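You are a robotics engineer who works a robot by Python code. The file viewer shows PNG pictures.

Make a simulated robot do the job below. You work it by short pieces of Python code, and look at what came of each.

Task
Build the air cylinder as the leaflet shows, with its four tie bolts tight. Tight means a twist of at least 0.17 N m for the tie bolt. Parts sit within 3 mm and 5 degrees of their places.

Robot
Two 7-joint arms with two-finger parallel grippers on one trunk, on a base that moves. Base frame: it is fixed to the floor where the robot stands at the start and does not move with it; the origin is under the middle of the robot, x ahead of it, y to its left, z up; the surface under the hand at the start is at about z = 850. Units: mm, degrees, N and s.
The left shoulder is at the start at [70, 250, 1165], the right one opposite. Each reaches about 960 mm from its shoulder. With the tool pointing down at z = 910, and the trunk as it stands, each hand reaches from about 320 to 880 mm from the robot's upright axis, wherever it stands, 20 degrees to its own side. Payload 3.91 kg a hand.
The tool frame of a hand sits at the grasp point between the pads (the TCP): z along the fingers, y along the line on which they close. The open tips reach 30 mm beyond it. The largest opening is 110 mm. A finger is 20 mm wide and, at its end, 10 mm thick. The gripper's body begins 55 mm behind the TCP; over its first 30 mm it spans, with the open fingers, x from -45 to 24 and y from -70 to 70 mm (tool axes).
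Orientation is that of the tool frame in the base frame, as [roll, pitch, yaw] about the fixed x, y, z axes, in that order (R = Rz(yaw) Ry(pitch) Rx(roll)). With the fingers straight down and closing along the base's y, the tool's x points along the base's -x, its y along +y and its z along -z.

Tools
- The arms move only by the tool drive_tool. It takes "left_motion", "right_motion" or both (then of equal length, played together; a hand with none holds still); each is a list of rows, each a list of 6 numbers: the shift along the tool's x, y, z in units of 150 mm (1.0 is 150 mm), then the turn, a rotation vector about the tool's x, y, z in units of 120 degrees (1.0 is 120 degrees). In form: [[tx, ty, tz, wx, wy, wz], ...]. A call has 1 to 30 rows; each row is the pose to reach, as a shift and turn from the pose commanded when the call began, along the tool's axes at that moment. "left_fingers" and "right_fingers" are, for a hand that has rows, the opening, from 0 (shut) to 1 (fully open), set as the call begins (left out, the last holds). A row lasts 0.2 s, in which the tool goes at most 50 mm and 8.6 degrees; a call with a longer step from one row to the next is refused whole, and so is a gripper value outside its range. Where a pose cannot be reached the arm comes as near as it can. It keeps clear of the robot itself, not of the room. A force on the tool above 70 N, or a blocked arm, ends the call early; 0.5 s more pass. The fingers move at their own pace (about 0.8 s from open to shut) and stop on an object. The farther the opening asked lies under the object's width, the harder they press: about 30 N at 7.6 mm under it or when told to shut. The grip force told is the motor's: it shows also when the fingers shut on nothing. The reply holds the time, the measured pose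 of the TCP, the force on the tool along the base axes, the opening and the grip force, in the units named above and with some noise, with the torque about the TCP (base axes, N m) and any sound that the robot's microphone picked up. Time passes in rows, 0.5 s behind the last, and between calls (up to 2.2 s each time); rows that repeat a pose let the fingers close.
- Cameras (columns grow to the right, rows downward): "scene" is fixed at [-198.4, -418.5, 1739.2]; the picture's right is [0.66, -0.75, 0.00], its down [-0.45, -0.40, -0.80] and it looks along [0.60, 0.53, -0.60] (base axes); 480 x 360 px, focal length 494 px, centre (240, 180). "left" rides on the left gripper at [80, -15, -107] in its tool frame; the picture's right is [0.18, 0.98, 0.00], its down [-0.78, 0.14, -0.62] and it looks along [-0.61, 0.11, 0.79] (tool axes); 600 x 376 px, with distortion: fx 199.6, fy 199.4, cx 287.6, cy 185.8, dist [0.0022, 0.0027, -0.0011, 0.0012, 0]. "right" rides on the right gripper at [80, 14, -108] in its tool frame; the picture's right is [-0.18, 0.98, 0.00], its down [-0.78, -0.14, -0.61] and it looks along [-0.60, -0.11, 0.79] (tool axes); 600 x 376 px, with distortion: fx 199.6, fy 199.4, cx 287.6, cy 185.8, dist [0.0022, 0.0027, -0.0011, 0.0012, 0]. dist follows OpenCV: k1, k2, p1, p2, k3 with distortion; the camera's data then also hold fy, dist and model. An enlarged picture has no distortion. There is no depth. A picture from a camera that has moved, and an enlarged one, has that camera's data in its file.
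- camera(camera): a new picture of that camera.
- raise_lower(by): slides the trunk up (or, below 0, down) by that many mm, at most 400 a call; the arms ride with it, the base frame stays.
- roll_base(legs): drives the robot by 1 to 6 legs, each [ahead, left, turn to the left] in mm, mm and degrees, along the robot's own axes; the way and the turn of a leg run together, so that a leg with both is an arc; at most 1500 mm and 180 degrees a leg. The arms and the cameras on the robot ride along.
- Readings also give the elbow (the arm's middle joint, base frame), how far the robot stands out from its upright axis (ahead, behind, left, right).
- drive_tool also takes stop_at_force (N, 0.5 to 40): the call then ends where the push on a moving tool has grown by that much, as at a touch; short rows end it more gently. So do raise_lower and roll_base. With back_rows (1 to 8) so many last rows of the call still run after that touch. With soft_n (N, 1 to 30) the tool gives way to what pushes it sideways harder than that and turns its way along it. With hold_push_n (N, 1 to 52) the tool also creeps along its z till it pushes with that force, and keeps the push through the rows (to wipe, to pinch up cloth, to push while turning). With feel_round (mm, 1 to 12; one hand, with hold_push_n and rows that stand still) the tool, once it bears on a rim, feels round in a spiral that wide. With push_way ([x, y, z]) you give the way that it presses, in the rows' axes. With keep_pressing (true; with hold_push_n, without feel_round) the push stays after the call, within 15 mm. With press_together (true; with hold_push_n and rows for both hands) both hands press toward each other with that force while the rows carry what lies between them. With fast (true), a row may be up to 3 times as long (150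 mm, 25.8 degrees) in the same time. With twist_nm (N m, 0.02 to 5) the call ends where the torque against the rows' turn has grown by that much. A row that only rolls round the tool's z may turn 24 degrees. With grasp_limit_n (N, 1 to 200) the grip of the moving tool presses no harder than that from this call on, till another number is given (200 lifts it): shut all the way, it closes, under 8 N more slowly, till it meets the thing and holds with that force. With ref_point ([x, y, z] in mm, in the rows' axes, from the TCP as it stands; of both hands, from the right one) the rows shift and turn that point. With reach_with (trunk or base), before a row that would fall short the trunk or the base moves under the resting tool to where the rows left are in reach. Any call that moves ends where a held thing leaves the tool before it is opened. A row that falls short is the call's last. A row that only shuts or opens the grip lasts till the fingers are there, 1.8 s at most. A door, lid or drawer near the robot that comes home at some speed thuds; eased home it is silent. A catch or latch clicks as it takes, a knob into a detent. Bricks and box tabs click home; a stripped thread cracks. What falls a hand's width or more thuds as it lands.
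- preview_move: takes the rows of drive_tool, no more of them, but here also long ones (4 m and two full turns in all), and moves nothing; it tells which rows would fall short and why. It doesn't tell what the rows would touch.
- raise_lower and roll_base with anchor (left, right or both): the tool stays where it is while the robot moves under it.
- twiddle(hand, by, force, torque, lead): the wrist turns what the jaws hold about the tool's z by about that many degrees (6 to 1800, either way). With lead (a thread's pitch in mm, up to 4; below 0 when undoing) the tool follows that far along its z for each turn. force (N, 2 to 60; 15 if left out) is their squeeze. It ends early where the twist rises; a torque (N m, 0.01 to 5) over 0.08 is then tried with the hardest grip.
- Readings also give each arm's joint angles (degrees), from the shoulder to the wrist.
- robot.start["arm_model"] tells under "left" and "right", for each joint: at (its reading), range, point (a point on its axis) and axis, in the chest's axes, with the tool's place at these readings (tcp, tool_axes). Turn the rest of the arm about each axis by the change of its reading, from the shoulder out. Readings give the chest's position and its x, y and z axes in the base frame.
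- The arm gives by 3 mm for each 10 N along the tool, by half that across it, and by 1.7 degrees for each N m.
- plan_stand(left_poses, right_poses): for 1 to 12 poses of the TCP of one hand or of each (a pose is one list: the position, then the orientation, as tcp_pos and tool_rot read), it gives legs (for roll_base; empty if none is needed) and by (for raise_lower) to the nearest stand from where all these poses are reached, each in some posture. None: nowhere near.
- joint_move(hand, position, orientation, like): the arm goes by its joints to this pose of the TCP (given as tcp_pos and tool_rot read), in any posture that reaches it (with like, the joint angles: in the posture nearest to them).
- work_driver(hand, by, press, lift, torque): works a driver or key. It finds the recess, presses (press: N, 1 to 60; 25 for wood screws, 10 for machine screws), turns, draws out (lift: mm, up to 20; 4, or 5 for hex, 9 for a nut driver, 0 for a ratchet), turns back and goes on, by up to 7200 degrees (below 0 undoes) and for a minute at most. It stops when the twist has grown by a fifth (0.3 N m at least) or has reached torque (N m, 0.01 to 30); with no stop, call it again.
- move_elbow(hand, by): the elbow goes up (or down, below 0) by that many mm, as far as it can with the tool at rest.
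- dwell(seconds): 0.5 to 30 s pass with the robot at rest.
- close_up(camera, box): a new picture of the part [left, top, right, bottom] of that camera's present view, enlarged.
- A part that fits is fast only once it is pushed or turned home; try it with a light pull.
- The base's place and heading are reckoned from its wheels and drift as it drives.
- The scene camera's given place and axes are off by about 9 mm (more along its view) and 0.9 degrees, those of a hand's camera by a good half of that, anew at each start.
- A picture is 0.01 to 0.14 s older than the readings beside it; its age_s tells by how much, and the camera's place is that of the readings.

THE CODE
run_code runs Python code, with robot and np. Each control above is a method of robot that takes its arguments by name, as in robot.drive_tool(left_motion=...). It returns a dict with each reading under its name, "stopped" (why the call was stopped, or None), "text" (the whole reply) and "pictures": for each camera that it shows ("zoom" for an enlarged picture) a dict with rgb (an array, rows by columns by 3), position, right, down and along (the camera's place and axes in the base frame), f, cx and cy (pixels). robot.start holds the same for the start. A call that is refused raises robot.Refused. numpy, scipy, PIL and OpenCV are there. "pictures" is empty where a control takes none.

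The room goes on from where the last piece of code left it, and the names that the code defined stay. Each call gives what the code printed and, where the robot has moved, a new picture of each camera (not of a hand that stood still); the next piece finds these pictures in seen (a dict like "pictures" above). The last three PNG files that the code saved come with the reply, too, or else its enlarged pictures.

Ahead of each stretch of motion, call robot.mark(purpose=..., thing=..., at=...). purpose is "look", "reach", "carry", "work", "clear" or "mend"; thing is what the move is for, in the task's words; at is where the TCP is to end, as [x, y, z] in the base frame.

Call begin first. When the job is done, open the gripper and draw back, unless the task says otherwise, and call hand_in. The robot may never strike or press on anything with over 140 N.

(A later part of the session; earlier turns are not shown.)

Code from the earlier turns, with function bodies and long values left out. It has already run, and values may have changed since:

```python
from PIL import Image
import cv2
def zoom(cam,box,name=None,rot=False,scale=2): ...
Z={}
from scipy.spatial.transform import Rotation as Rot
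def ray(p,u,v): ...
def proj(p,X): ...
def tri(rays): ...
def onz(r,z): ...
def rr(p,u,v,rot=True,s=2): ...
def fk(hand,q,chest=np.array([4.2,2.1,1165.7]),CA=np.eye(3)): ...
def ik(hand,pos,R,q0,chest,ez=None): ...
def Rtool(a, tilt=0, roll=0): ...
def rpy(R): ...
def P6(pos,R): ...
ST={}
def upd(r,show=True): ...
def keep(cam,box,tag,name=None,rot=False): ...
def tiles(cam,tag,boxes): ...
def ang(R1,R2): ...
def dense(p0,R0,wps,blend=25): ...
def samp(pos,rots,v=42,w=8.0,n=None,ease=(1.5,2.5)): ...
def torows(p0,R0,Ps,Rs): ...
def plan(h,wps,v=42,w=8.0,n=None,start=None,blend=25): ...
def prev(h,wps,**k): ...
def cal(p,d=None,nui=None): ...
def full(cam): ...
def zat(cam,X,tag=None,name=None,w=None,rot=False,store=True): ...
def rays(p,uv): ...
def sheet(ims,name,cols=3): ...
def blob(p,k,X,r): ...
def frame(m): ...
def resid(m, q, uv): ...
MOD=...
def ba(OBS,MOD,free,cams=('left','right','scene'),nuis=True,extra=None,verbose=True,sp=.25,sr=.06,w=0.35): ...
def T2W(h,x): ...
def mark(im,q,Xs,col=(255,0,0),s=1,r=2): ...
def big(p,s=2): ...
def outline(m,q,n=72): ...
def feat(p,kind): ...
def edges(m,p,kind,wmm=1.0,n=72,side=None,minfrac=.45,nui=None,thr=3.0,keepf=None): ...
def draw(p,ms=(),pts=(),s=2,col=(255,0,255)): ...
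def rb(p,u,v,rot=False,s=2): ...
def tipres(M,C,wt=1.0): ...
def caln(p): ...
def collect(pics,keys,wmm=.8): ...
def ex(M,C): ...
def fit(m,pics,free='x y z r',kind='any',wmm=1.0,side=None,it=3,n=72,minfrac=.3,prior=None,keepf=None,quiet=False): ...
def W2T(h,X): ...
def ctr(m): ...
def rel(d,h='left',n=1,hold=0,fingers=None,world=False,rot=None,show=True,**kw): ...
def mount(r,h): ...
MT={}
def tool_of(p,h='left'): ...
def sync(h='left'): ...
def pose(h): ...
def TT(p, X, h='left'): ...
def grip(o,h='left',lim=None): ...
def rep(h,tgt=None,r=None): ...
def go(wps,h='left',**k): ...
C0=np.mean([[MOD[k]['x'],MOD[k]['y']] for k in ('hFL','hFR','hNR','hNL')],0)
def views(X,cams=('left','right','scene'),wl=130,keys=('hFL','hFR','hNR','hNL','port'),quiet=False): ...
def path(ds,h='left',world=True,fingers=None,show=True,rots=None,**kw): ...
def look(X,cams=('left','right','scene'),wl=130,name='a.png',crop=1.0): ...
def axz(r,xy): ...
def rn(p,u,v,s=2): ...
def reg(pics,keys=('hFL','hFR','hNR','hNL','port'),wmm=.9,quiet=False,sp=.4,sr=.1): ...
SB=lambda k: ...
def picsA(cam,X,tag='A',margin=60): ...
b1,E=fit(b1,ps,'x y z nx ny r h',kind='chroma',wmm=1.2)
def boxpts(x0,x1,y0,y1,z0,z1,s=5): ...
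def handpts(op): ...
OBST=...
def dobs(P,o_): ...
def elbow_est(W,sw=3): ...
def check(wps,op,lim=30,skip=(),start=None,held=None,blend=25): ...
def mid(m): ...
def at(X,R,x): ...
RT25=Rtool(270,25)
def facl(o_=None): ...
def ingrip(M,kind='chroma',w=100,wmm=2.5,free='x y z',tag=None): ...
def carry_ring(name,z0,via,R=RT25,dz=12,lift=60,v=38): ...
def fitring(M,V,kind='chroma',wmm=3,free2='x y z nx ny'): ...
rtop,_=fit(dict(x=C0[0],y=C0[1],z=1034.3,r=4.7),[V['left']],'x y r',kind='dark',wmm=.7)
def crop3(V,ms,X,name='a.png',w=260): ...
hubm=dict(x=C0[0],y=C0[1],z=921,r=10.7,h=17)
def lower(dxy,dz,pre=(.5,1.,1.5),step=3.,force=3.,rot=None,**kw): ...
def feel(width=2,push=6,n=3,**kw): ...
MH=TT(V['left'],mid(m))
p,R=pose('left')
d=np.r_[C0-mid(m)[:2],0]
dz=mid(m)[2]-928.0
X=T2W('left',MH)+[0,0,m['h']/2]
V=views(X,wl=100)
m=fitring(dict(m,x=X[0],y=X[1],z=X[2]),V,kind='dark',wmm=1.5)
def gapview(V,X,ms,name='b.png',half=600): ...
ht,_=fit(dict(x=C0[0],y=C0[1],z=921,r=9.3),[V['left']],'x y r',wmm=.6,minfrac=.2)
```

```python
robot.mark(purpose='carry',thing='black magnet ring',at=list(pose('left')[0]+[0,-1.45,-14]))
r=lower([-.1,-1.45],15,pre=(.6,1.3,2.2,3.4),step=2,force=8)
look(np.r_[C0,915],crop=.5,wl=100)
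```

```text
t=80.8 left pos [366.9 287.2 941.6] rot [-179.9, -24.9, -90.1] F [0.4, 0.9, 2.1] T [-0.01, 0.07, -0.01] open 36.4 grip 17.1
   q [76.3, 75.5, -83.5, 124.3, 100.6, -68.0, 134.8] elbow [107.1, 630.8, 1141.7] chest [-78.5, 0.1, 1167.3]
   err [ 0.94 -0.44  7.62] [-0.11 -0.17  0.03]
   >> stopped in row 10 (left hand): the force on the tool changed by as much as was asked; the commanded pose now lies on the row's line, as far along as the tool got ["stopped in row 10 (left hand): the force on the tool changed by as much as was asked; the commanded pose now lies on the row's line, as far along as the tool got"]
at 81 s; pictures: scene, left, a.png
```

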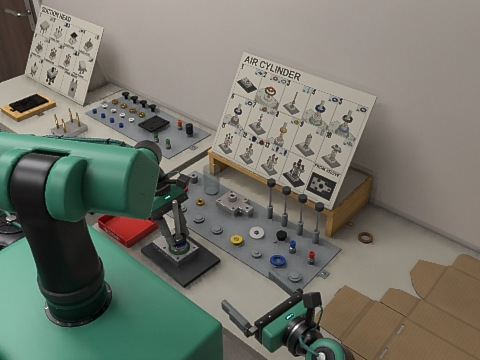

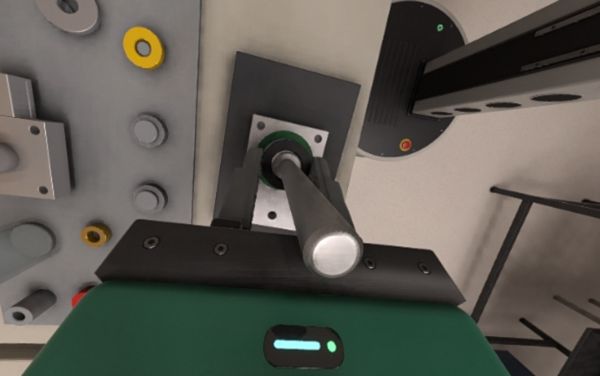

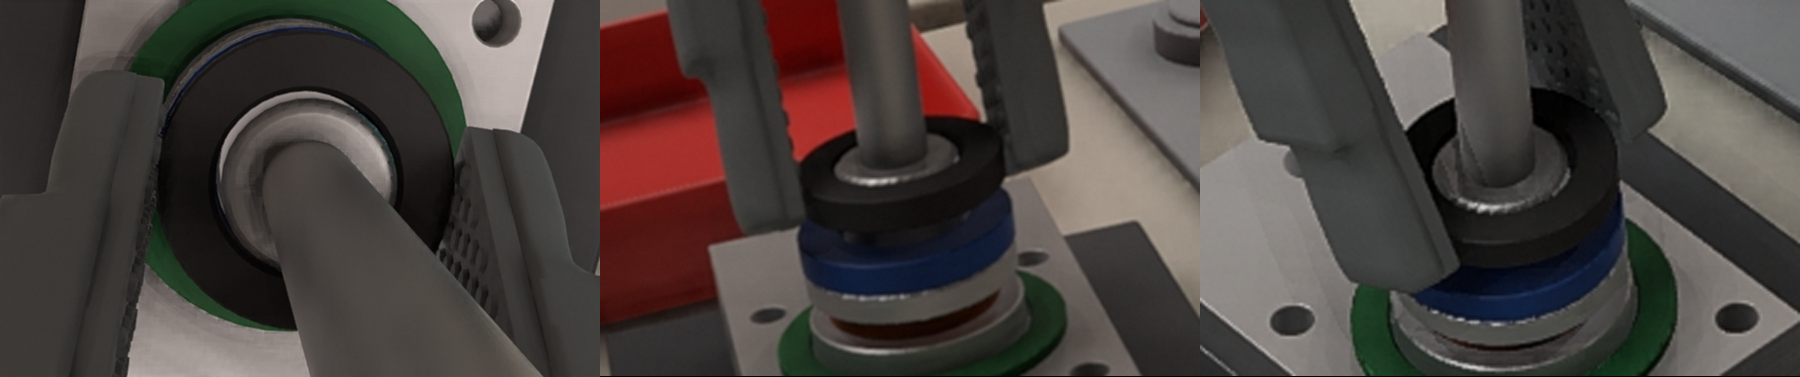

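```python
sync('left'); p,R=pose('left')
def ringframe(M,rel_tilt=25):
    n=frame(M)[:,2]; a=np.degrees(np.arctan2(n[1],n[0])); tl=np.degrees(np.arccos(n[2])); return a,tl,Rtool(a,rel_tilt-tl)
a1,tl1,RB1=ringframe(b1); print(a1,tl1)
GB1=at(mid(b1),RB1,[0,0,27.3]); print(GB1[0])
W=[(p+R@[-8,0,-75],Rtool(268,24),25),((465,290,1025),Rtool(205,8),45),((495,160,1000),Rtool(100,6),50),(GB1[0]+[-6,-2,32],RB1)]
check(W+[GB1],50); r=prev('left',W+[GB1])
```

```text
19.898011338703192 9.398891328231917
[505.52  76.38 888.09]
   ('rod', 'body') 6.6 [367. 288. 944.]
   ('rod', 'finger') 18.7 [367. 300. 964.]
   ('bluefit', 'finger') 25.5 [499.  88. 933.]
   ('rod', 'forearm') 26.0 [506.  76. 888.]
   ('block', 'finger') 26.6 [367. 288. 944.]
   lowest finger point 856.5
left 36 rows: left hand would fall short: row 22, 23, 24, 25, 26, 27, 28, 29, 30 (row 22: joint 3, 7 at its end (1 is at the shoulder); short by 5.0 mm and 135.0 degrees; another posture of the arm reaches the last pose; with reach_with the robot looks for a place from which the rows are in reach)
at 81 s; pictures: scene
```

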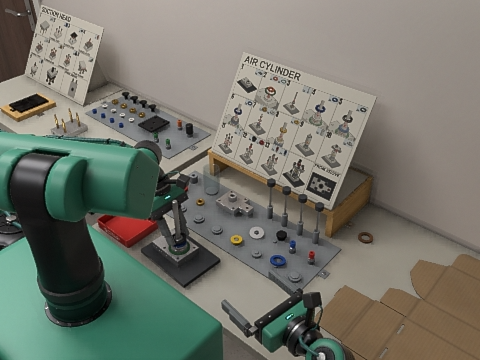

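```python
def torows(p0,R0,Ps,Rs):
    out=[]; last=np.zeros(3)
    for p_,R_ in zip(Ps,Rs):
        v_=np.degrees(Rot.from_matrix(R0.T@R_).as_rotvec()); n_=np.linalg.norm(v_)
        if n_>1e-6:
            alt=v_*(1-360/n_)
            if np.linalg.norm(alt-last)<np.linalg.norm(v_-last): v_=alt
        last=v_; out.append([float(x) for x in np.r_[R0.T@(p_-p0)/150,v_/120]])
    return out
r=prev('left',W+[GB1])
```

```text
left 36 rows: every row is in reach
at 81 s; pictures: scene
```

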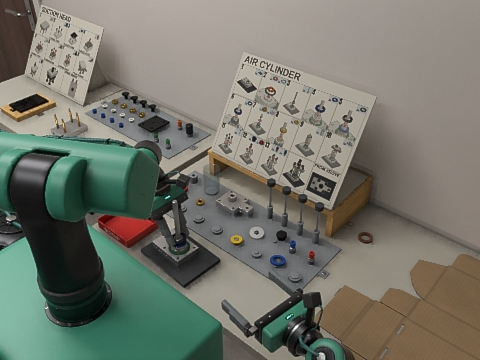

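```python
W1=[(p+R@[-8,0,-75],Rtool(268,24),25),((480,250,1025),Rtool(165,6))]
W2=[((495,150,995),Rtool(85,8),50),(GB1[0]+[-6,-2,32],RB1)]
check(W1+W2,50)
robot.mark(purpose='clear',thing='black magnet ring',at=list(W1[0][0]))
grip(49)
robot.mark(purpose='reach',thing='second blue piston seal',at=list(GB1[0]))
r=go(W1,v=34,w=8.3,show=False); r=go(W2,v=34,w=8.3,hold=1); facl()
```

```text
('rod', 'body') 6.6 [367. 288. 944.]
   ('rod', 'finger') 17.0 [ 401.  303. 1012.]
   ('bluefit', 'finger') 26.4 [499.  88. 933.]
   ('block', 'finger') 26.6 [367. 288. 944.]
   lowest finger point 888.5
grip 81.4 49.3 0.0 [-0.4, -0.1, 0.9] None
t=90.2 left pos [498.4  76.7 920.8] rot [179.9, -16.0, 20.1] F [1.2, -0.2, -0.5] T [0.01, -0.01, 0.0] open 49.3 grip 0.1
   q [86.2, 27.6, -94.5, 105.5, 69.0, -87.2, -80.4] elbow [351.8, 414.8, 1141.2] chest [-76.7, -0.5, 1164.8]
   err [-1.12  2.32  0.71] [ 0.05 -0.41  0.17]
forearm axis to rod top 93.8 elbow est [ 354.61  410.5  1146.43]
at 90 s; pictures: scene, left
```

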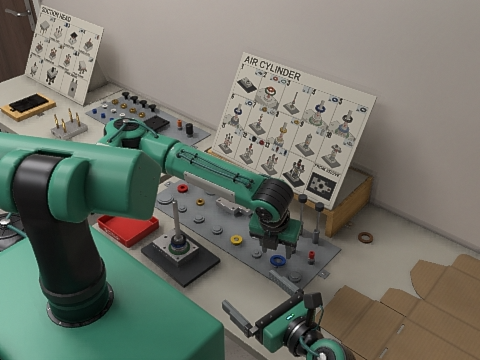

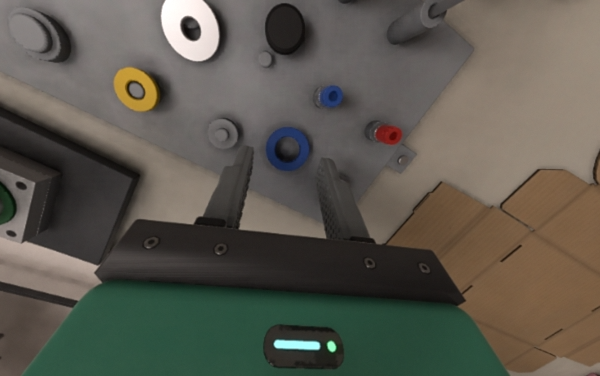

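```python
sync('left'); print(pose('left')[0],rpy(pose('left')[1]))
Vg=views(np.r_[C0,915],cams=('right','scene'))
g,E=fit(dict(x=C0[0],y=C0[1],z=915.5,r=18.5,h=0,nx=0,ny=0),list(Vg.values()),'x y z',kind='any',wmm=1.0)
m,z=ingrip(b1,tag='K',wmm=3)
crop3({'left':z,**Vg},[m,g],np.r_[C0,910])
```

```text
[499.69  75.51 921.67] [179.8  -15.98  20.19]
reg ('right', 'g37') ['hFL', 'hFR', 'hNR', 'hNL'] [ 0.19  0.28  0.01 -0.01  0.06  0.02]
reg ('scene', 'g38') ['hFR', 'hNR', 'hNL', 'port'] [-0.02 -0.02  0.14 -0.    0.    0.01]
{'x': 367.51, 'y': 275.76, 'z': 915.72, 'r': 18.5, 'h': 0, 'nx': 0, 'ny': 0} ['r:57:0.08', 's:60:0.10']
{'x': 512.78, 'y': 78.17, 'z': 865.51, 'r': 19.38, 'h': 5.44, 'nx': 0.156, 'ny': 0.056} ['l:72:0.02']
pose [499.69  75.51 921.67] [179.8  -15.98  20.19] mid in tool [-3.94  1.81 60.09]
at 90 s; pictures: a.png
```

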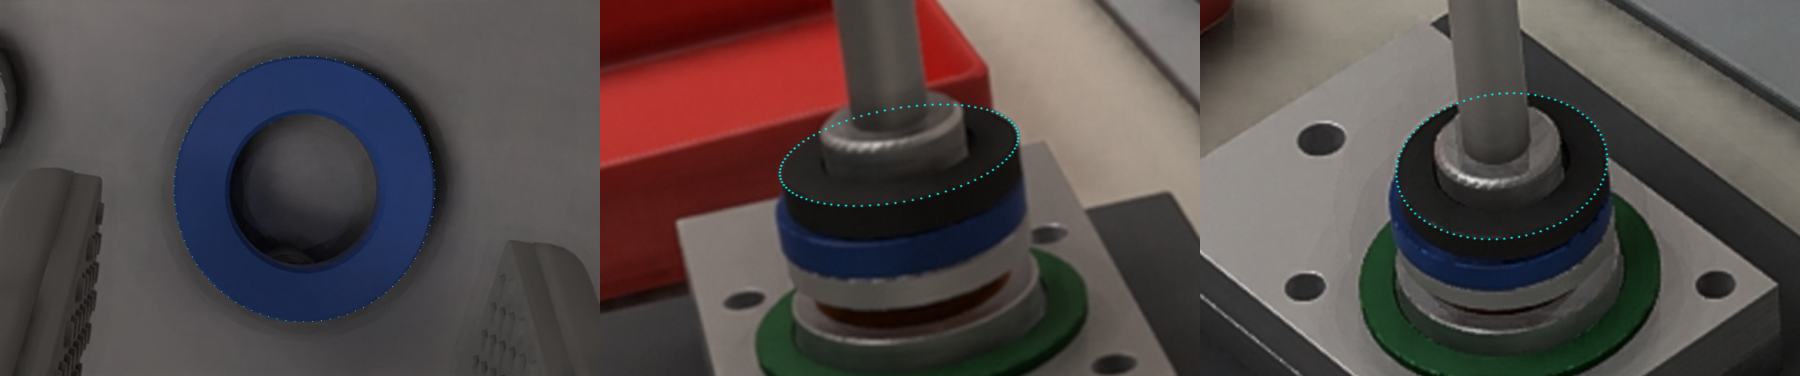

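```python
for k,X in (('wash',(554,182,864)),('knob',(585,124,870)),('bfit',(563,73,880)),('rfit',(563,19,880)),('yel',ctr(MOD['yellow']))): Z['K'+k]=zat('left',X,'K',w=120)
m['z']=865.0
GB1=at(mid(m),RB1,[0,0,27.0]); print(GB1[0])
robot.mark(purpose='reach',thing='second blue piston seal',at=list(GB1[0]))
r=go([(GB1[0]+[0,0,18],RB1,6),(GB1[0]+[0,0,7],RB1)],v=12,show=False)
r=lower([0,0],7,pre=(),step=3.5,force=3); facl()
Image.fromarray(Z['Kwash']['rgb']).save('a.png')
```

```text
[505.53  75.54 888.32]
t=92.2 left pos [505.3  77.1 888.3] rot [179.8, -15.4, 19.7] F [-0.2, 0.4, -0.5] T [0.0, -0.03, -0.01] open 49.3 grip 0.1
   q [83.4, 27.1, -95.8, 103.3, 66.5, -84.6, -81.5] elbow [349.2, 414.9, 1125.4] chest [-76.9, -0.6, 1164.9]
   err [-0.23  1.56 -0.02] [-0.25  0.12 -0.25]
forearm axis to rod top 72.5 elbow est [ 354.24  407.67 1128.64]
at 92 s; pictures: scene, left, a.png
```

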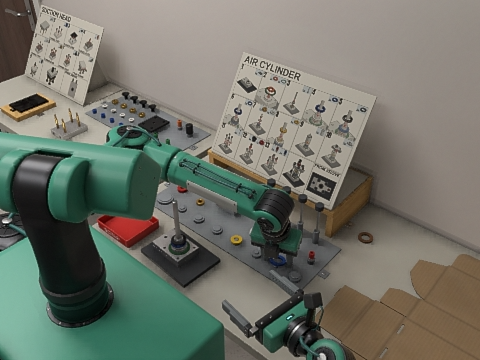

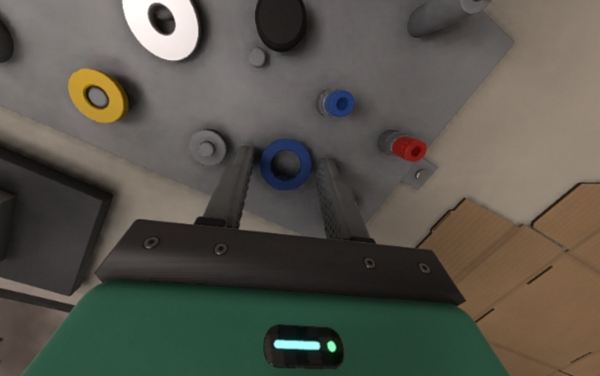

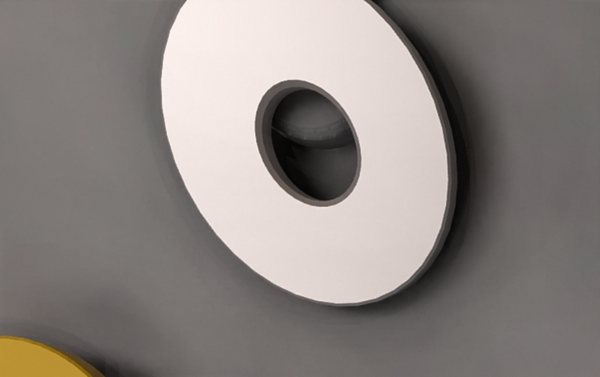

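```python
m,z=ingrip(m); zr=zat('right',ctr(m),store=False); zs=zat('scene',ctr(m),store=False)
sheet([draw(z,[m],s=1),zr['rgb'],zs['rgb']],'a.png')
```

```text
{'x': 512.5, 'y': 77.47, 'z': 864.6, 'r': 19.38, 'h': 5.44, 'nx': 0.156, 'ny': 0.056} ['l:72:0.05']
pose [505.12  74.53 887.95] [179.73 -15.54  19.78] mid in tool [ 0.25 -0.39 27.08]
at 92 s; pictures: a.png
```

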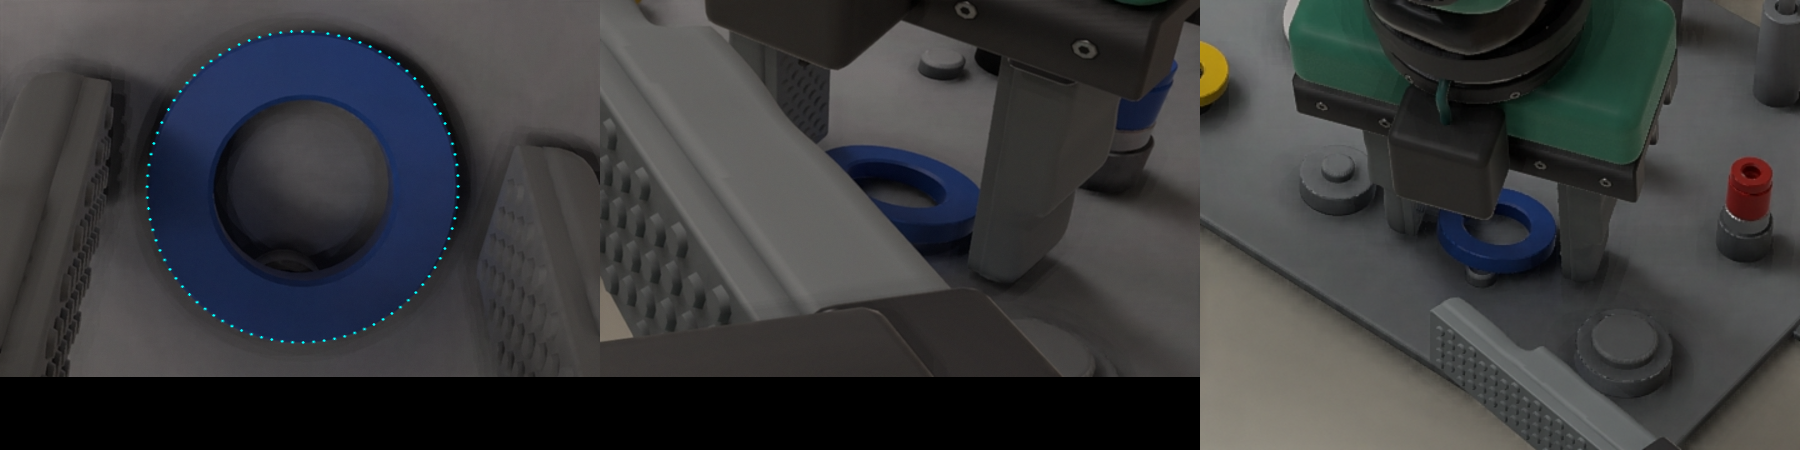

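```python
robot.mark(purpose='reach',thing='second blue piston seal',at=list(pose('left')[0]))
r=grip(0,lim=22)
if 36<ST['left_opening']<40:
    p,R=pose('left'); UP=at((C0[0],C0[1],1047.5),RT25,[0,0,27])
    W1=[(p+[0,0,55],R,30),((485,150,1030),Rtool(130,15))]
    W2=[((430,235,1085),Rtool(220,22),45),UP]
    robot.mark(purpose='carry',thing='second blue piston seal',at=list(UP[0]))
    r=go(W1,v=34,w=8.3,show=False); r=go(W2,v=34,w=8.3,hold=1)
```

```text
grip 93.5 37.6 18.1 [1.2, 0.5, 1.6] None
t=101.9 left pos [ 367.3  289.4 1070.6] rot [179.5, -24.9, -89.9] F [-0.6, 0.5, 0.2] T [0.01, -0.02, 0.01] open 37.6 grip 17.6
   q [108.6, 75.0, -98.0, 123.3, 116.2, -77.3, 137.4] elbow [107.7, 630.0, 1205.1] chest [-78.0, 0.6, 1169.9]
   err [ 0.16  1.66 -1.37] [ 0.1   0.45 -0.11]
at 102 s; pictures: scene, left
```

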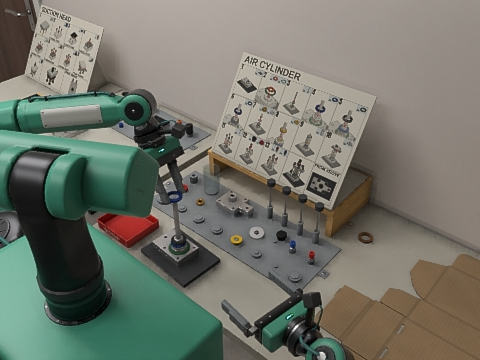

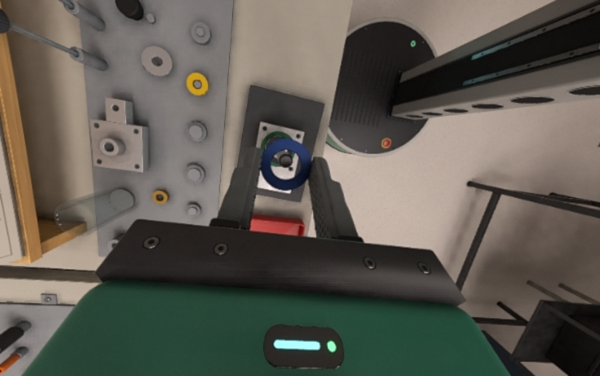

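```python
sync('left'); print(pose('left')[0],rpy(pose('left')[1]))
X=T2W('left',[0.3,0,27])+[0,0,2.7]
V=views(X,wl=100)
m=fitring(dict(x=X[0],y=X[1],z=X[2],r=19.43,h=5.4,nx=0,ny=0),V,wmm=2.5)
rtop,_=fit(dict(x=C0[0],y=C0[1],z=1034.3,r=4.75),[V['left']],'x y',kind='dark',wmm=1.3)
crop3(V,[m,rtop],ctr(m))
```

```text
[ 366.26  288.95 1072.53] [179.35 -24.76 -89.75]
reg ('left', 'g39') ['hNL', 'hNR', 'hFR'] [-0.52 -0.15  0.31  0.03 -0.22  0.13]
reg ('right', 'g40') ['hFL', 'hFR', 'hNR', 'hNL'] [-0.01  0.28 -0.03  0.05 -0.01  0.03]
reg ('scene', 'g41') ['hFR', 'hNR', 'hNL', 'port'] [-0.02 -0.02  0.08 -0.    0.    0.01]
{'x': 367.16, 'y': 277.6, 'z': 1049.39, 'r': 19.43, 'h': 5.4, 'nx': 0.026, 'ny': 0.014} ['l:68:0.06', 'r:57:0.10', 's:52:0.39']
mid in tool [-0.29 -0.05 27.84] off [-0.05  1.23]
{'x': 366.53, 'y': 275.98, 'z': 1034.3, 'r': 4.75} ['l:62:0.03']
at 102 s; pictures: a.png
```

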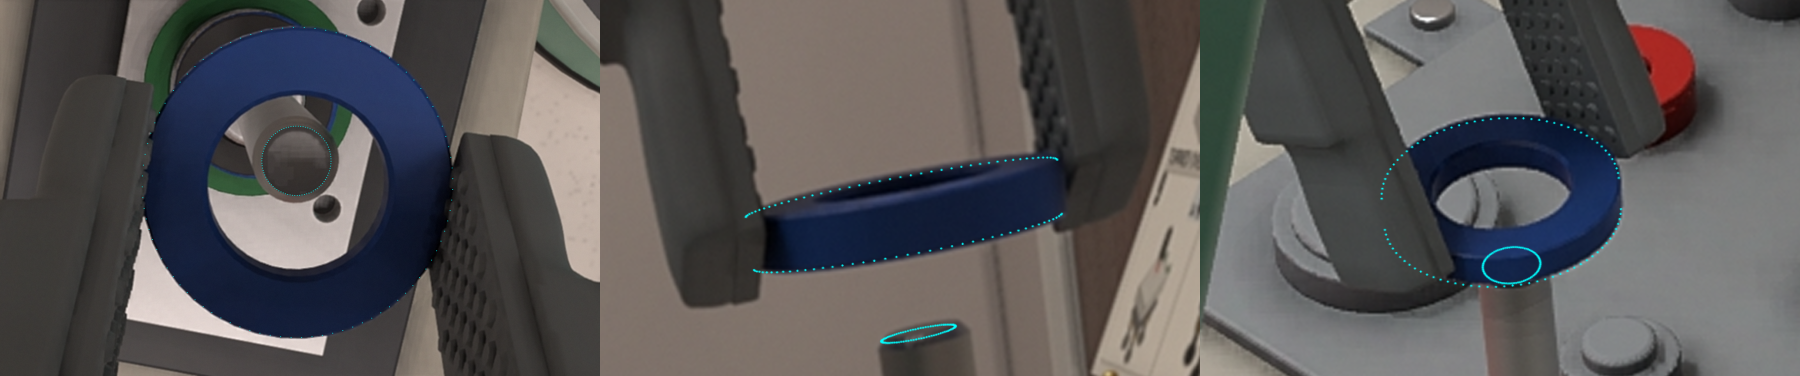

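```python
MH=TT(V['left'],mid(m))
p,R=pose('left'); d=np.r_[C0-mid(m)[:2],0]; dz=mid(m)[2]-927.5
robot.mark(purpose='carry',thing='second blue piston seal',at=list(p+d-[0,0,dz]))
r=go([(p+d-[.5,0,8],R,3),(p+d+[-1.3,0,-dz],R)],v=16,hold=1)
```

```text
t=104.3 left pos [369.1 287.6 951.7] rot [179.5, -24.9, -90.0] F [-0.2, -0.3, 0.1] T [-0.01, -0.02, 0.0] open 37.6 grip 18.0
   q [98.6, 74.9, -106.9, 124.2, 105.0, -63.7, 133.7] elbow [110.4, 632.1, 1178.3] chest [-78.2, -0.3, 1169.1]
   err [ 4.09 -0.11 -1.63] [-0.14 -0.13 -0.19]
at 104 s; pictures: scene, left
```

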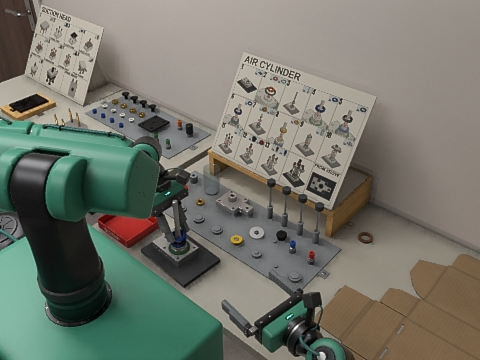

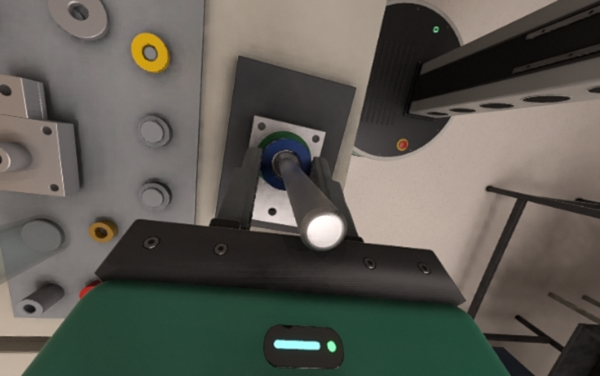

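```python
sync('left'); print(pose('left')[0],rpy(pose('left')[1]))
X=T2W('left',MH)+[0,0,m['h']/2]
V=views(X,wl=100)
m=fitring(dict(m,x=X[0],y=X[1],z=X[2]),V,wmm=1.5)
hubm['r']=11
ht,_=fit(dict(x=C0[0],y=C0[1],z=921,r=9.65),[V['left']],'x y',wmm=.6,minfrac=.2)
crop3(V,[m,hubm],ctr(m)-[0,0,10]); gapview(V,ctr(m),[ht])
```

```text
[367.43 287.08 950.32] [179.56 -24.67 -89.91]
reg ('left', 'g42') ['hNR', 'hFR', 'port'] [-0.17  0.02 -1.    0.   -0.06  0.1 ]
reg ('right', 'g43') ['hFL', 'hFR', 'hNR', 'hNL'] [-0.05  0.14 -0.02  0.03 -0.01  0.05]
reg ('scene', 'g44') ['hFR', 'hNR', 'hNL'] [-0.01 -0.01  0.09 -0.    0.    0.  ]
{'x': 367.72, 'y': 275.53, 'z': 929.3, 'r': 19.43, 'h': 5.4, 'nx': 0.028, 'ny': 0.018} ['l:48:0.07', 'r:40:0.08', 's:45:0.19']
mid in tool [ 0.09 -0.01 27.19] off [ 0.51 -0.85]
{'x': 366.99, 'y': 276.34, 'z': 921, 'r': 9.65} ['l:48:0.11']
at 104 s; pictures: a.png, b.png
```

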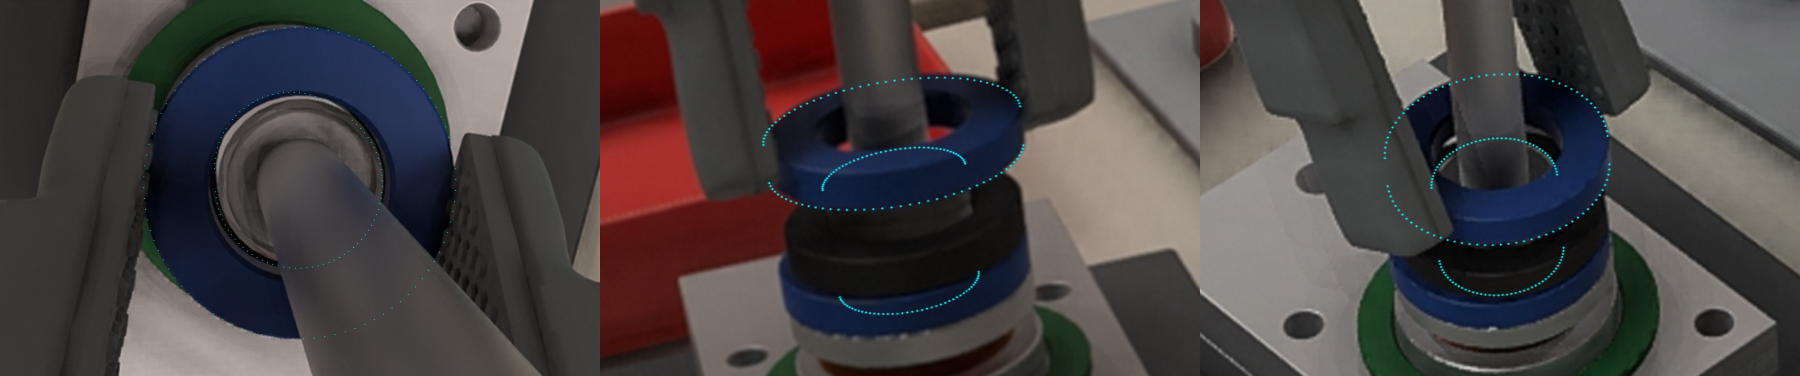

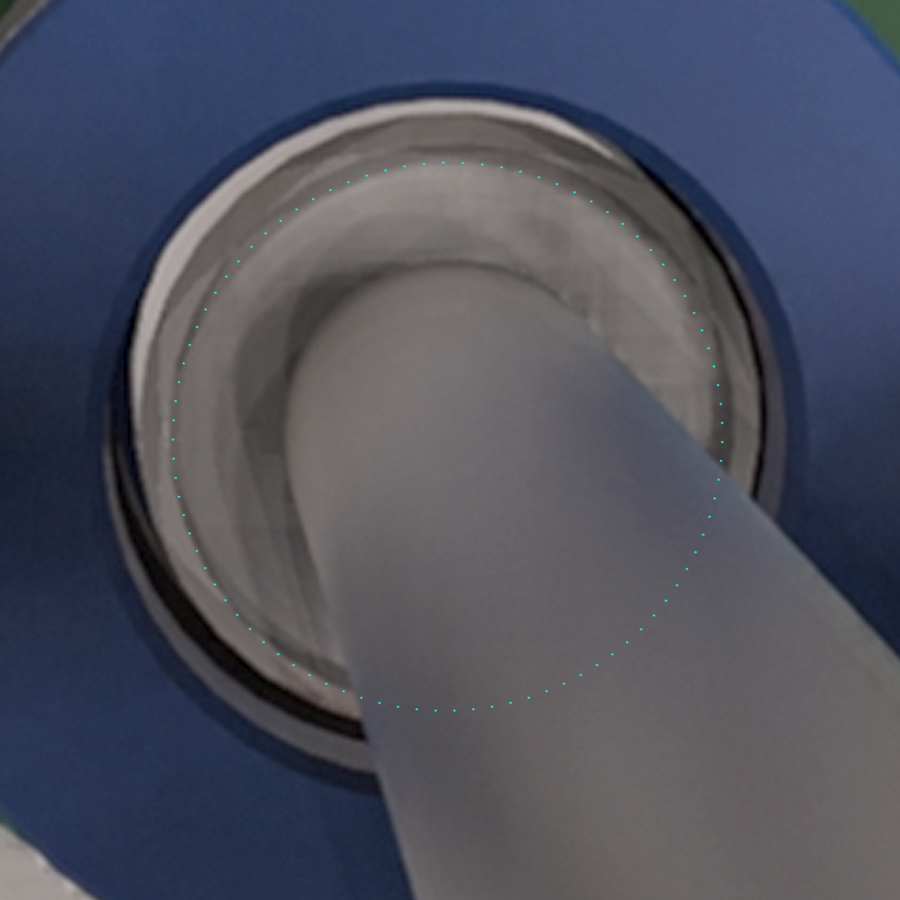

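```python
robot.mark(purpose='carry',thing='second blue piston seal',at=list(pose('left')[0]+[-.65,.8,-8]))
r=lower([-.65,.8],9.5,pre=(.4,1.0,1.8,3),step=1.8,force=8)
look(np.r_[C0,918],crop=.5,wl=100)
```

```text
t=106.2 left pos [367.  288.5 944.4] rot [179.7, -24.8, -90.0] F [0.2, -1.0, 2.2] T [-0.07, -0.09, -0.02] open 37.6 grip 18.1
   q [97.7, 75.0, -107.2, 124.1, 104.3, -62.8, 133.3] elbow [111.0, 631.7, 1177.6] chest [-78.2, -0.4, 1169.1]
   err [0.22 0.62 3.58] [-0.13 -0.13 -0.03]
at 106 s; pictures: scene, left, a.png
```

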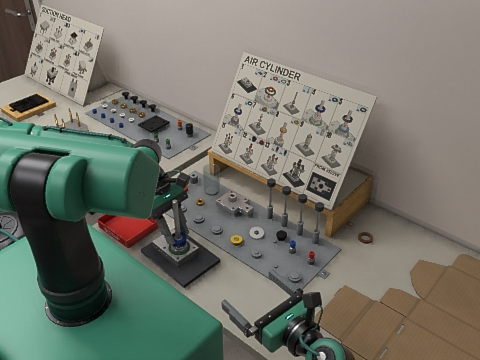

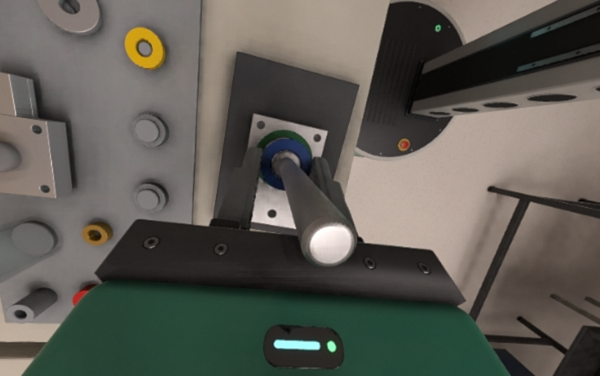

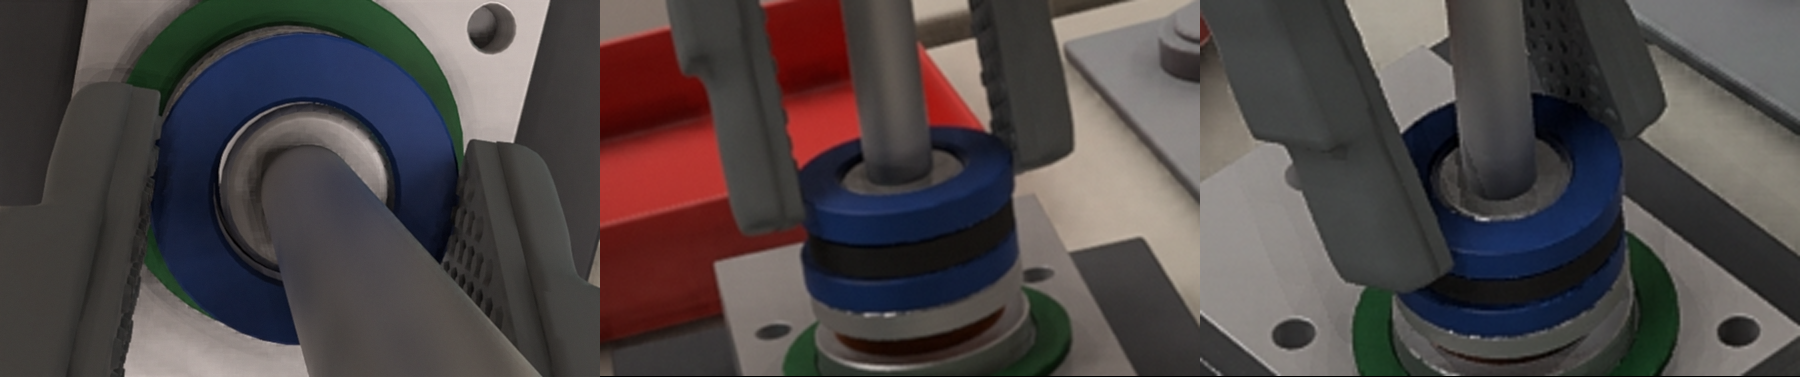

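```python
sync('left'); p,R=pose('left')
X=np.array([554,182,864.])
for q_ in (Z['Jwash'],Z['Kwash']): pass
pw=[SB('washer'),picsA('left',X),Z['right_B_washer'],Z['Jwash'],Z['Kwash'],zat('left',X,store=False)]
pw=[q_ for q_ in pw if q_ is not None]
ws,E=fit(dict(x=X[0],y=X[1],z=X[2],r=18.5,h=0,nx=-.1,ny=-.15),pw[:3],'x y z r nx ny',kind='light',wmm=1.5)
ws,E=fit(ws,pw[:3],'x y z r nx ny',kind='light',wmm=.7)
wi,E=fit(dict(ws,r=6.6),pw[:3],'r',kind='dark',wmm=.8)
wo=dict(ws,r=ws['r']+.5,h=4)
print(ringframe(ws)[:2])
sheet([draw(q_,[ws,wi,wo],s=1) for q_ in pw],'a.png')
```

```text
{'x': 553.78, 'y': 181.52, 'z': 864.28, 'r': 19.17, 'h': 0, 'nx': -0.195, 'ny': -0.109} ['s:72:0.11', 'l:51:0.07', 'r:72:0.08']
{'x': 553.78, 'y': 181.52, 'z': 864.29, 'r': 19.17, 'h': 0, 'nx': -0.194, 'ny': -0.11} ['s:72:0.11', 'l:51:0.08', 'r:72:0.07']
{'x': 553.78, 'y': 181.52, 'z': 864.29, 'r': 6.41, 'h': 0, 'nx': -0.194, 'ny': -0.11} ['s:72:0.21', 'l:65:0.17', 'r:72:0.24']
(np.float64(-150.527479859253), np.float64(12.591373382842367))
at 106 s; pictures: a.png
```

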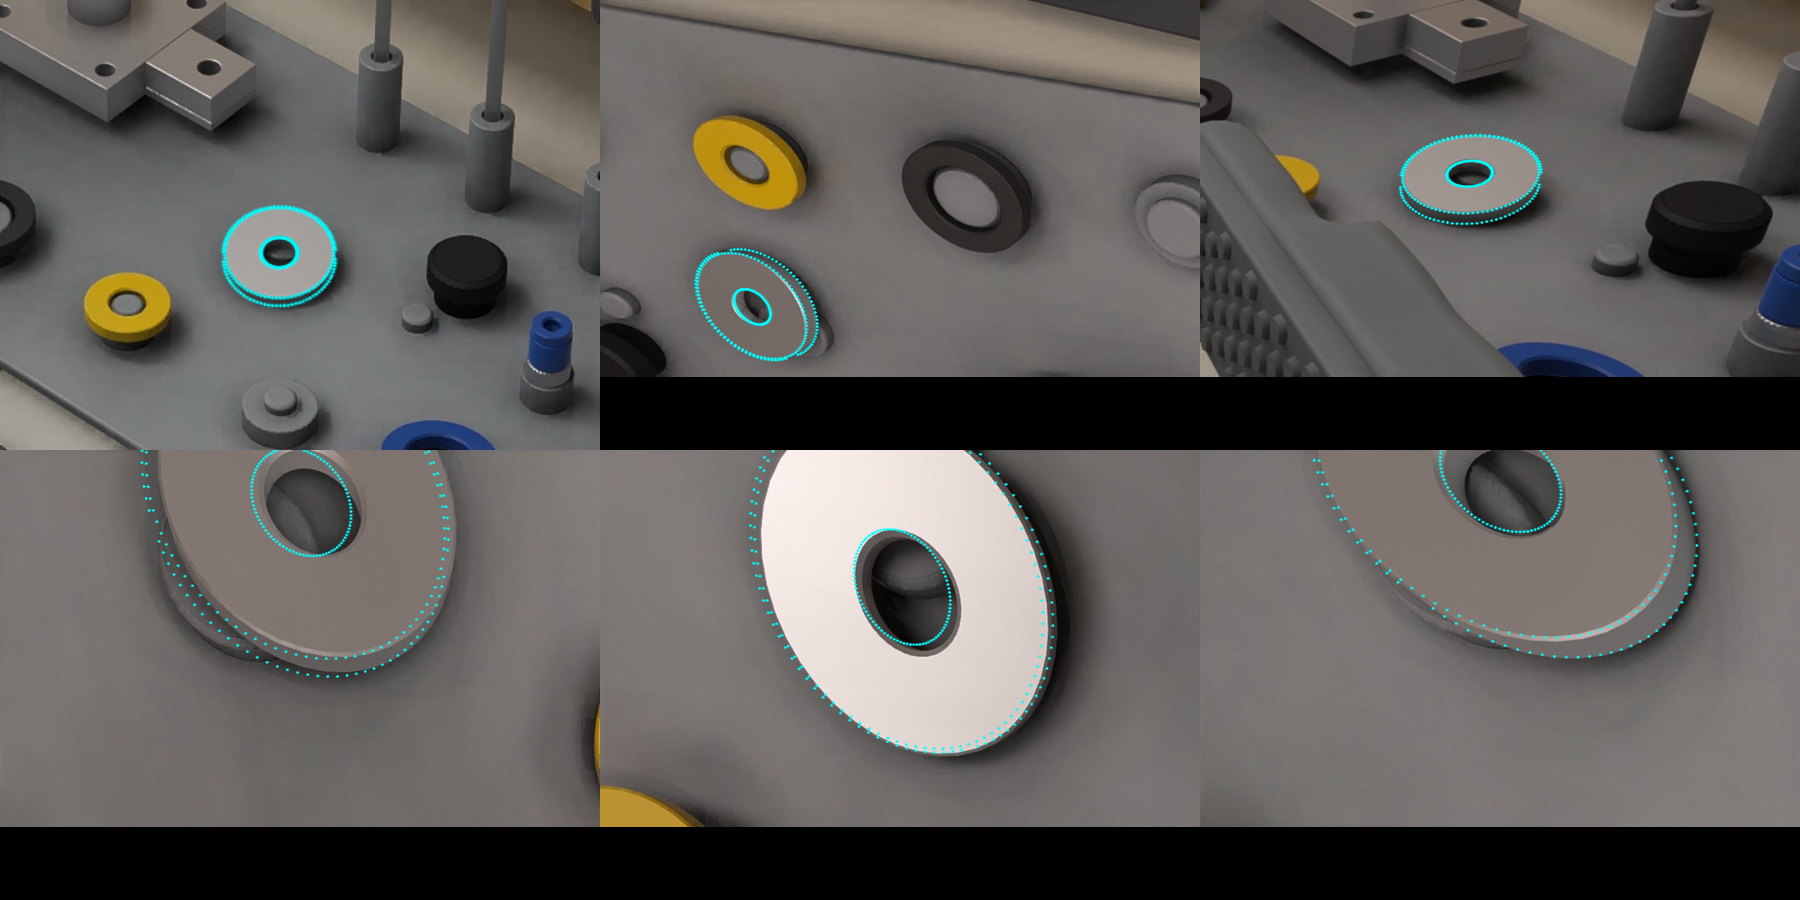

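```python
pb=np.array([505.12,74.53,887.95]); Rb=Rot.from_euler('xyz',[179.73,-15.54,19.78],degrees=True).as_matrix()
def wire(im,q,p_,R_,b,s=2,col=(255,0,0)):
    x0,x1,y0,y1,z0,z1=b; C=np.array([[x,y,z] for x in (x0,x1) for y in (y0,y1) for z in (z0,z1)],float); uv=(proj(q,p_+C@R_.T)+.5)*s
    for i in range(8):
        for j in range(i+1,8):
            if bin(i^j).count('1')==1: cv2.line(im,tuple(uv[i].astype(int)),tuple(uv[j].astype(int)),col,1,cv2.LINE_AA)
    return im
im=big(zs); q=cal(zs)
wire(im,q,pb,Rb,(-45,-20,-15,15,-95,-62)); wire(im,q,pb,Rb,(-22,24,-55,55,-108,-80),col=(255,255,0)); wire(im,q,pb,Rb,(-22,24,-55,55,-80,-55),col=(0,255,255))
im2=big(zr); wire(im2,cal(zr),pb,Rb,(-45,-20,-15,15,-95,-62)); wire(im2,cal(zr),pb,Rb,(-22,24,-55,55,-80,-55),col=(0,255,255))
Image.fromarray(im).save('a.png'); Image.fromarray(im2).save('b.png')
BOLT={}
for i,y in enumerate((201,151,101,51)):
    ps=[SB('bolt%d'%(i+1)),Z['right_B_bolt%d'%(i+1)]]
    BOLT[i]=(ps,dict(x=632,y=y,z=982,r=11,h=15))
sheet([draw(q_,[BOLT[i][1]],s=1) for i in range(4) for q_ in BOLT[i][0]],'c.png',cols=4)
```

```text
at 106 s; pictures: a.png, b.png
```

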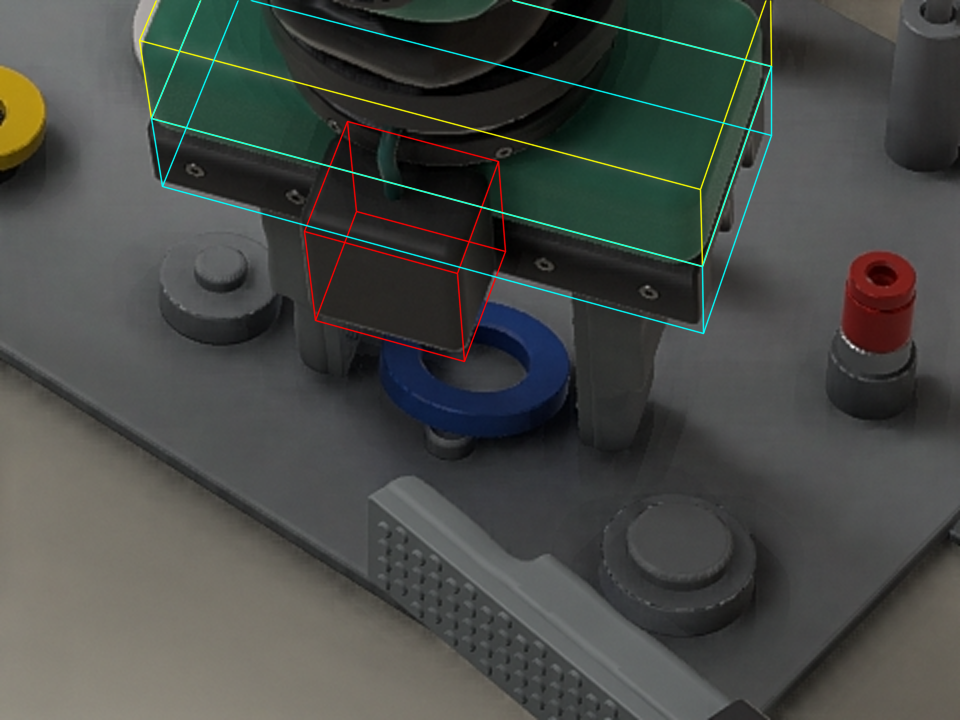

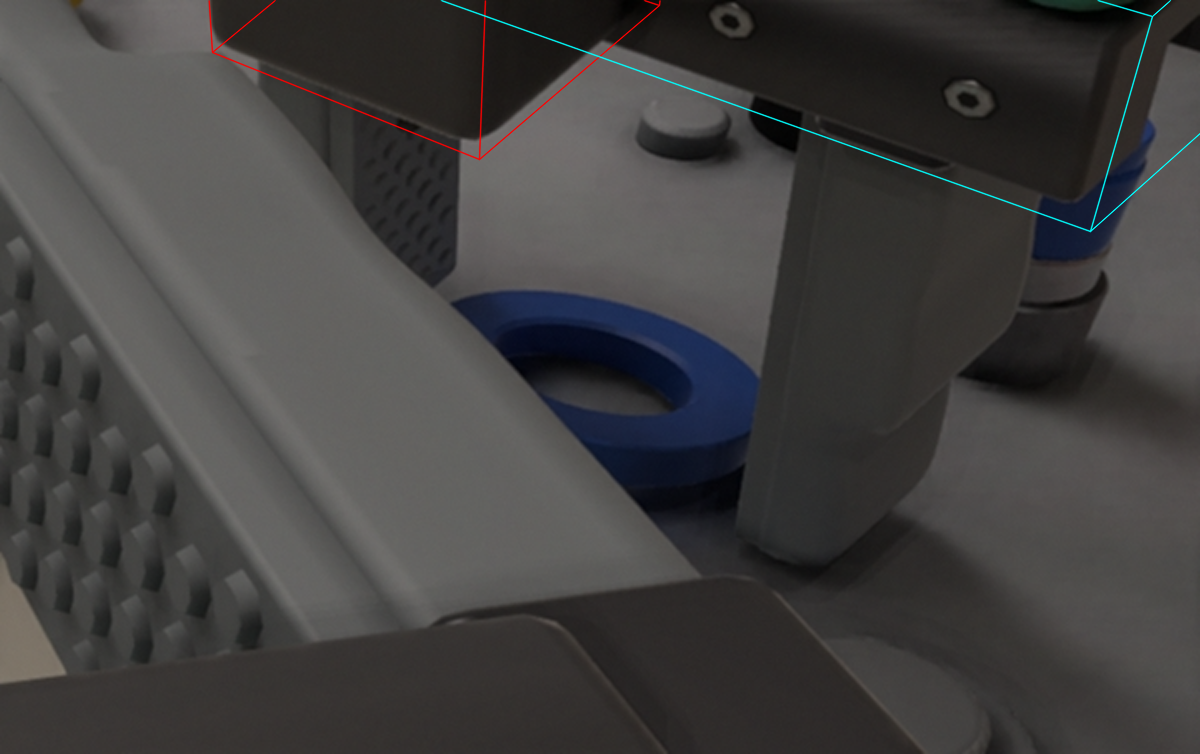

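```python
BM={}
for i in range(4):
    ps,m0=BOLT[i]
    # silhouette of the dark head, coarse by centroid then by edges
    R_=[]
    for q_ in ps:
        u,v=proj(caln(q_),ctr(m0)-[0,0,7]); L=cv2.GaussianBlur(q_['rgb'],(0,0),1).mean(2)
        mk=cv2.morphologyEx((L<75).astype(np.uint8),cv2.MORPH_OPEN,np.ones((25,25),np.uint8))
        n_,lab,st,cen=cv2.connectedComponentsWithStats(mk); j=1+np.argmin(np.hypot(cen[1:,0]-u,cen[1:,1]-v)); R_.append(ray(caln(q_),*cen[j]))
    X,e=tri(R_)
    BM[i],E=fit(dict(x=X[0],y=X[1],z=X[2]+7,r=11,h=14),ps,'x y z r h',kind='dark',wmm=2)
sheet([draw(q_,[BM[i]],s=1) for i in range(4) for q_ in BOLT[i][0]],'c.png',cols=4)
```

```text
{'x': 631.51, 'y': 199.06, 'z': 982.16, 'r': 10.73, 'h': 13.53} ['s:65:0.01', 'r:67:0.03']
{'x': 631.69, 'y': 149.18, 'z': 982.21, 'r': 10.73, 'h': 13.53} ['s:66:0.01', 'r:52:0.04']
no edges
no edges
at 106 s; pictures: none, as the robot has not moved
```

```python
for i,y in enumerate((199.1,149.2,99.3,49.4)): OBST['bolt%d'%(i+1)]=(631.5+.2*i,y,10.9,982.3)
OBST.update(yellow=(497,202.7,15,868),wpeg=(564,189,11,860))
def handpts(op):
    o_=op/2; H={}
    H['finger']=np.concatenate([boxpts(-10,10,o_,o_+10,2,30,2.5),boxpts(-11,11,o_,o_+15,-55,2,3)]); H['finger']=np.r_[H['finger'],H['finger']*[1,-1,1]]
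    H['body']=boxpts(-24,24,-57,57,-110,-55,3); H['motor']=boxpts(-45,-22,-17,17,-101,-61,3)
    th=np.linspace(0,2*np.pi,60); H['wrist']=np.array([[(40 if z>-150 else 50)*np.cos(t),(40 if z>-150 else 50)*np.sin(t),z] for t in th for z in np.arange(-235,-108,6)])
    H['cam']=MT['left'][0]+boxpts(-22,22,-22,22,-26,4)@MT['left'][1].T
    return H
wm=dict(ws,r=19.3,h=4); nW=frame(wm)[:,2]; ax=np.cross([0,0,1],nW); RW=Rot.from_rotvec(ax/np.linalg.norm(ax)*np.arccos(nW[2])).as_matrix()
H=handpts(47)
for a in (195,209.5,220,226,232,240):
    for tau,x0 in ((25,0),(22,3),(20,5)):
        G=at(mid(wm),RW@Rtool(a,tau),[x0,0,27.5]); out={}
        for k in ('bolt1','bolt2','knob','ear','yellow','wpeg'):
            d=[(dobs(G[0]+P@G[1].T,OBST[k]),n_) for n_,P in H.items()]; out[k]=min(d)
        low=(G[0]+H['finger']@G[1].T)[:,2].min()-855.8
        rodc=82.5*np.sin(np.radians(tau))-(24-x0)*np.cos(np.radians(tau))-5.9
        print(a,tau,x0,'rod',round(rodc,1),'tray',round(low,1),{k:(round(float(v[0]),1),v[1]) for k,v in out.items() if v[0]<14})
```

```text
195 25 0 rod 7.2 tray 0.1 {'bolt1': (-4.0, 'motor'), 'bolt2': (2.8, 'body'), 'knob': (11.7, 'finger'), 'wpeg': (8.4, 'finger')}
195 22 3 rod 5.5 tray 0.0 {'bolt1': (-0.8, 'motor'), 'bolt2': (6.7, 'body'), 'knob': (12.0, 'finger'), 'wpeg': (8.3, 'finger')}
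195 20 5 rod 4.5 tray 0.2 {'bolt1': (1.5, 'motor'), 'bolt2': (9.2, 'body'), 'knob': (12.2, 'finger'), 'wpeg': (8.3, 'finger')}
209.5 25 0 rod 7.2 tray 1.9 {'bolt1': (-3.5, 'motor'), 'bolt2': (-1.3, 'body'), 'wpeg': (11.2, 'finger')}
209.5 22 3 rod 5.5 tray 1.9 {'bolt1': (-1.0, 'motor'), 'bolt2': (-0.4, 'body'), 'wpeg': (11.0, 'finger')}
209.5 20 5 rod 4.5 tray 2.1 {'bolt1': (0.8, 'motor'), 'bolt2': (0.8, 'body'), 'wpeg': (11.0, 'finger')}
220 25 0 rod 7.2 tray 0.6 {'bolt1': (8.4, 'body'), 'bolt2': (9.8, 'body'), 'yellow': (12.9, 'finger'), 'wpeg': (12.0, 'finger')}
220 22 3 rod 5.5 tray 0.6 {'bolt1': (12.2, 'body'), 'bolt2': (9.9, 'body'), 'wpeg': (11.9, 'finger')}
220 20 5 rod 4.5 tray 0.7 {'bolt1': (13.2, 'motor'), 'bolt2': (9.9, 'body'), 'wpeg': (11.9, 'finger')}
226 25 0 rod 7.2 tray -0.2 {'bolt1': (4.2, 'body'), 'yellow': (11.5, 'finger'), 'wpeg': (10.9, 'finger')}
226 22 3 rod 5.5 tray -0.2 {'bolt1': (7.6, 'body'), 'yellow': (13.3, 'finger'), 'wpeg': (10.8, 'finger')}
226 20 5 rod 4.5 tray -0.1 {'bolt1': (10.1, 'body'), 'wpeg': (10.8, 'finger')}
232 25 0 rod 7.2 tray -1.0 {'bolt1': (-0.5, 'body'), 'yellow': (11.0, 'finger'), 'wpeg': (9.7, 'finger')}
232 22 3 rod 5.5 tray -1.0 {'bolt1': (2.6, 'body'), 'yellow': (12.2, 'finger'), 'wpeg': (9.6, 'finger')}
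232 20 5 rod 4.5 tray -0.9 {'bolt1': (4.8, 'body'), 'yellow': (13.2, 'finger'), 'wpeg': (9.6, 'finger')}
240 25 0 rod 7.2 tray -2.0 {'bolt1': (2.0, 'body'), 'yellow': (10.7, 'finger'), 'wpeg': (8.2, 'finger')}
240 22 3 rod 5.5 tray -2.1 {'bolt1': (3.2, 'body'), 'yellow': (11.2, 'finger'), 'wpeg': (8.1, 'finger')}
240 20 5 rod 4.5 tray -2.0 {'bolt1': (4.2, 'body'), 'yellow': (11.6, 'finger'), 'wpeg': (8.1, 'finger')}
at 106 s; pictures: none, as the robot has not moved
```

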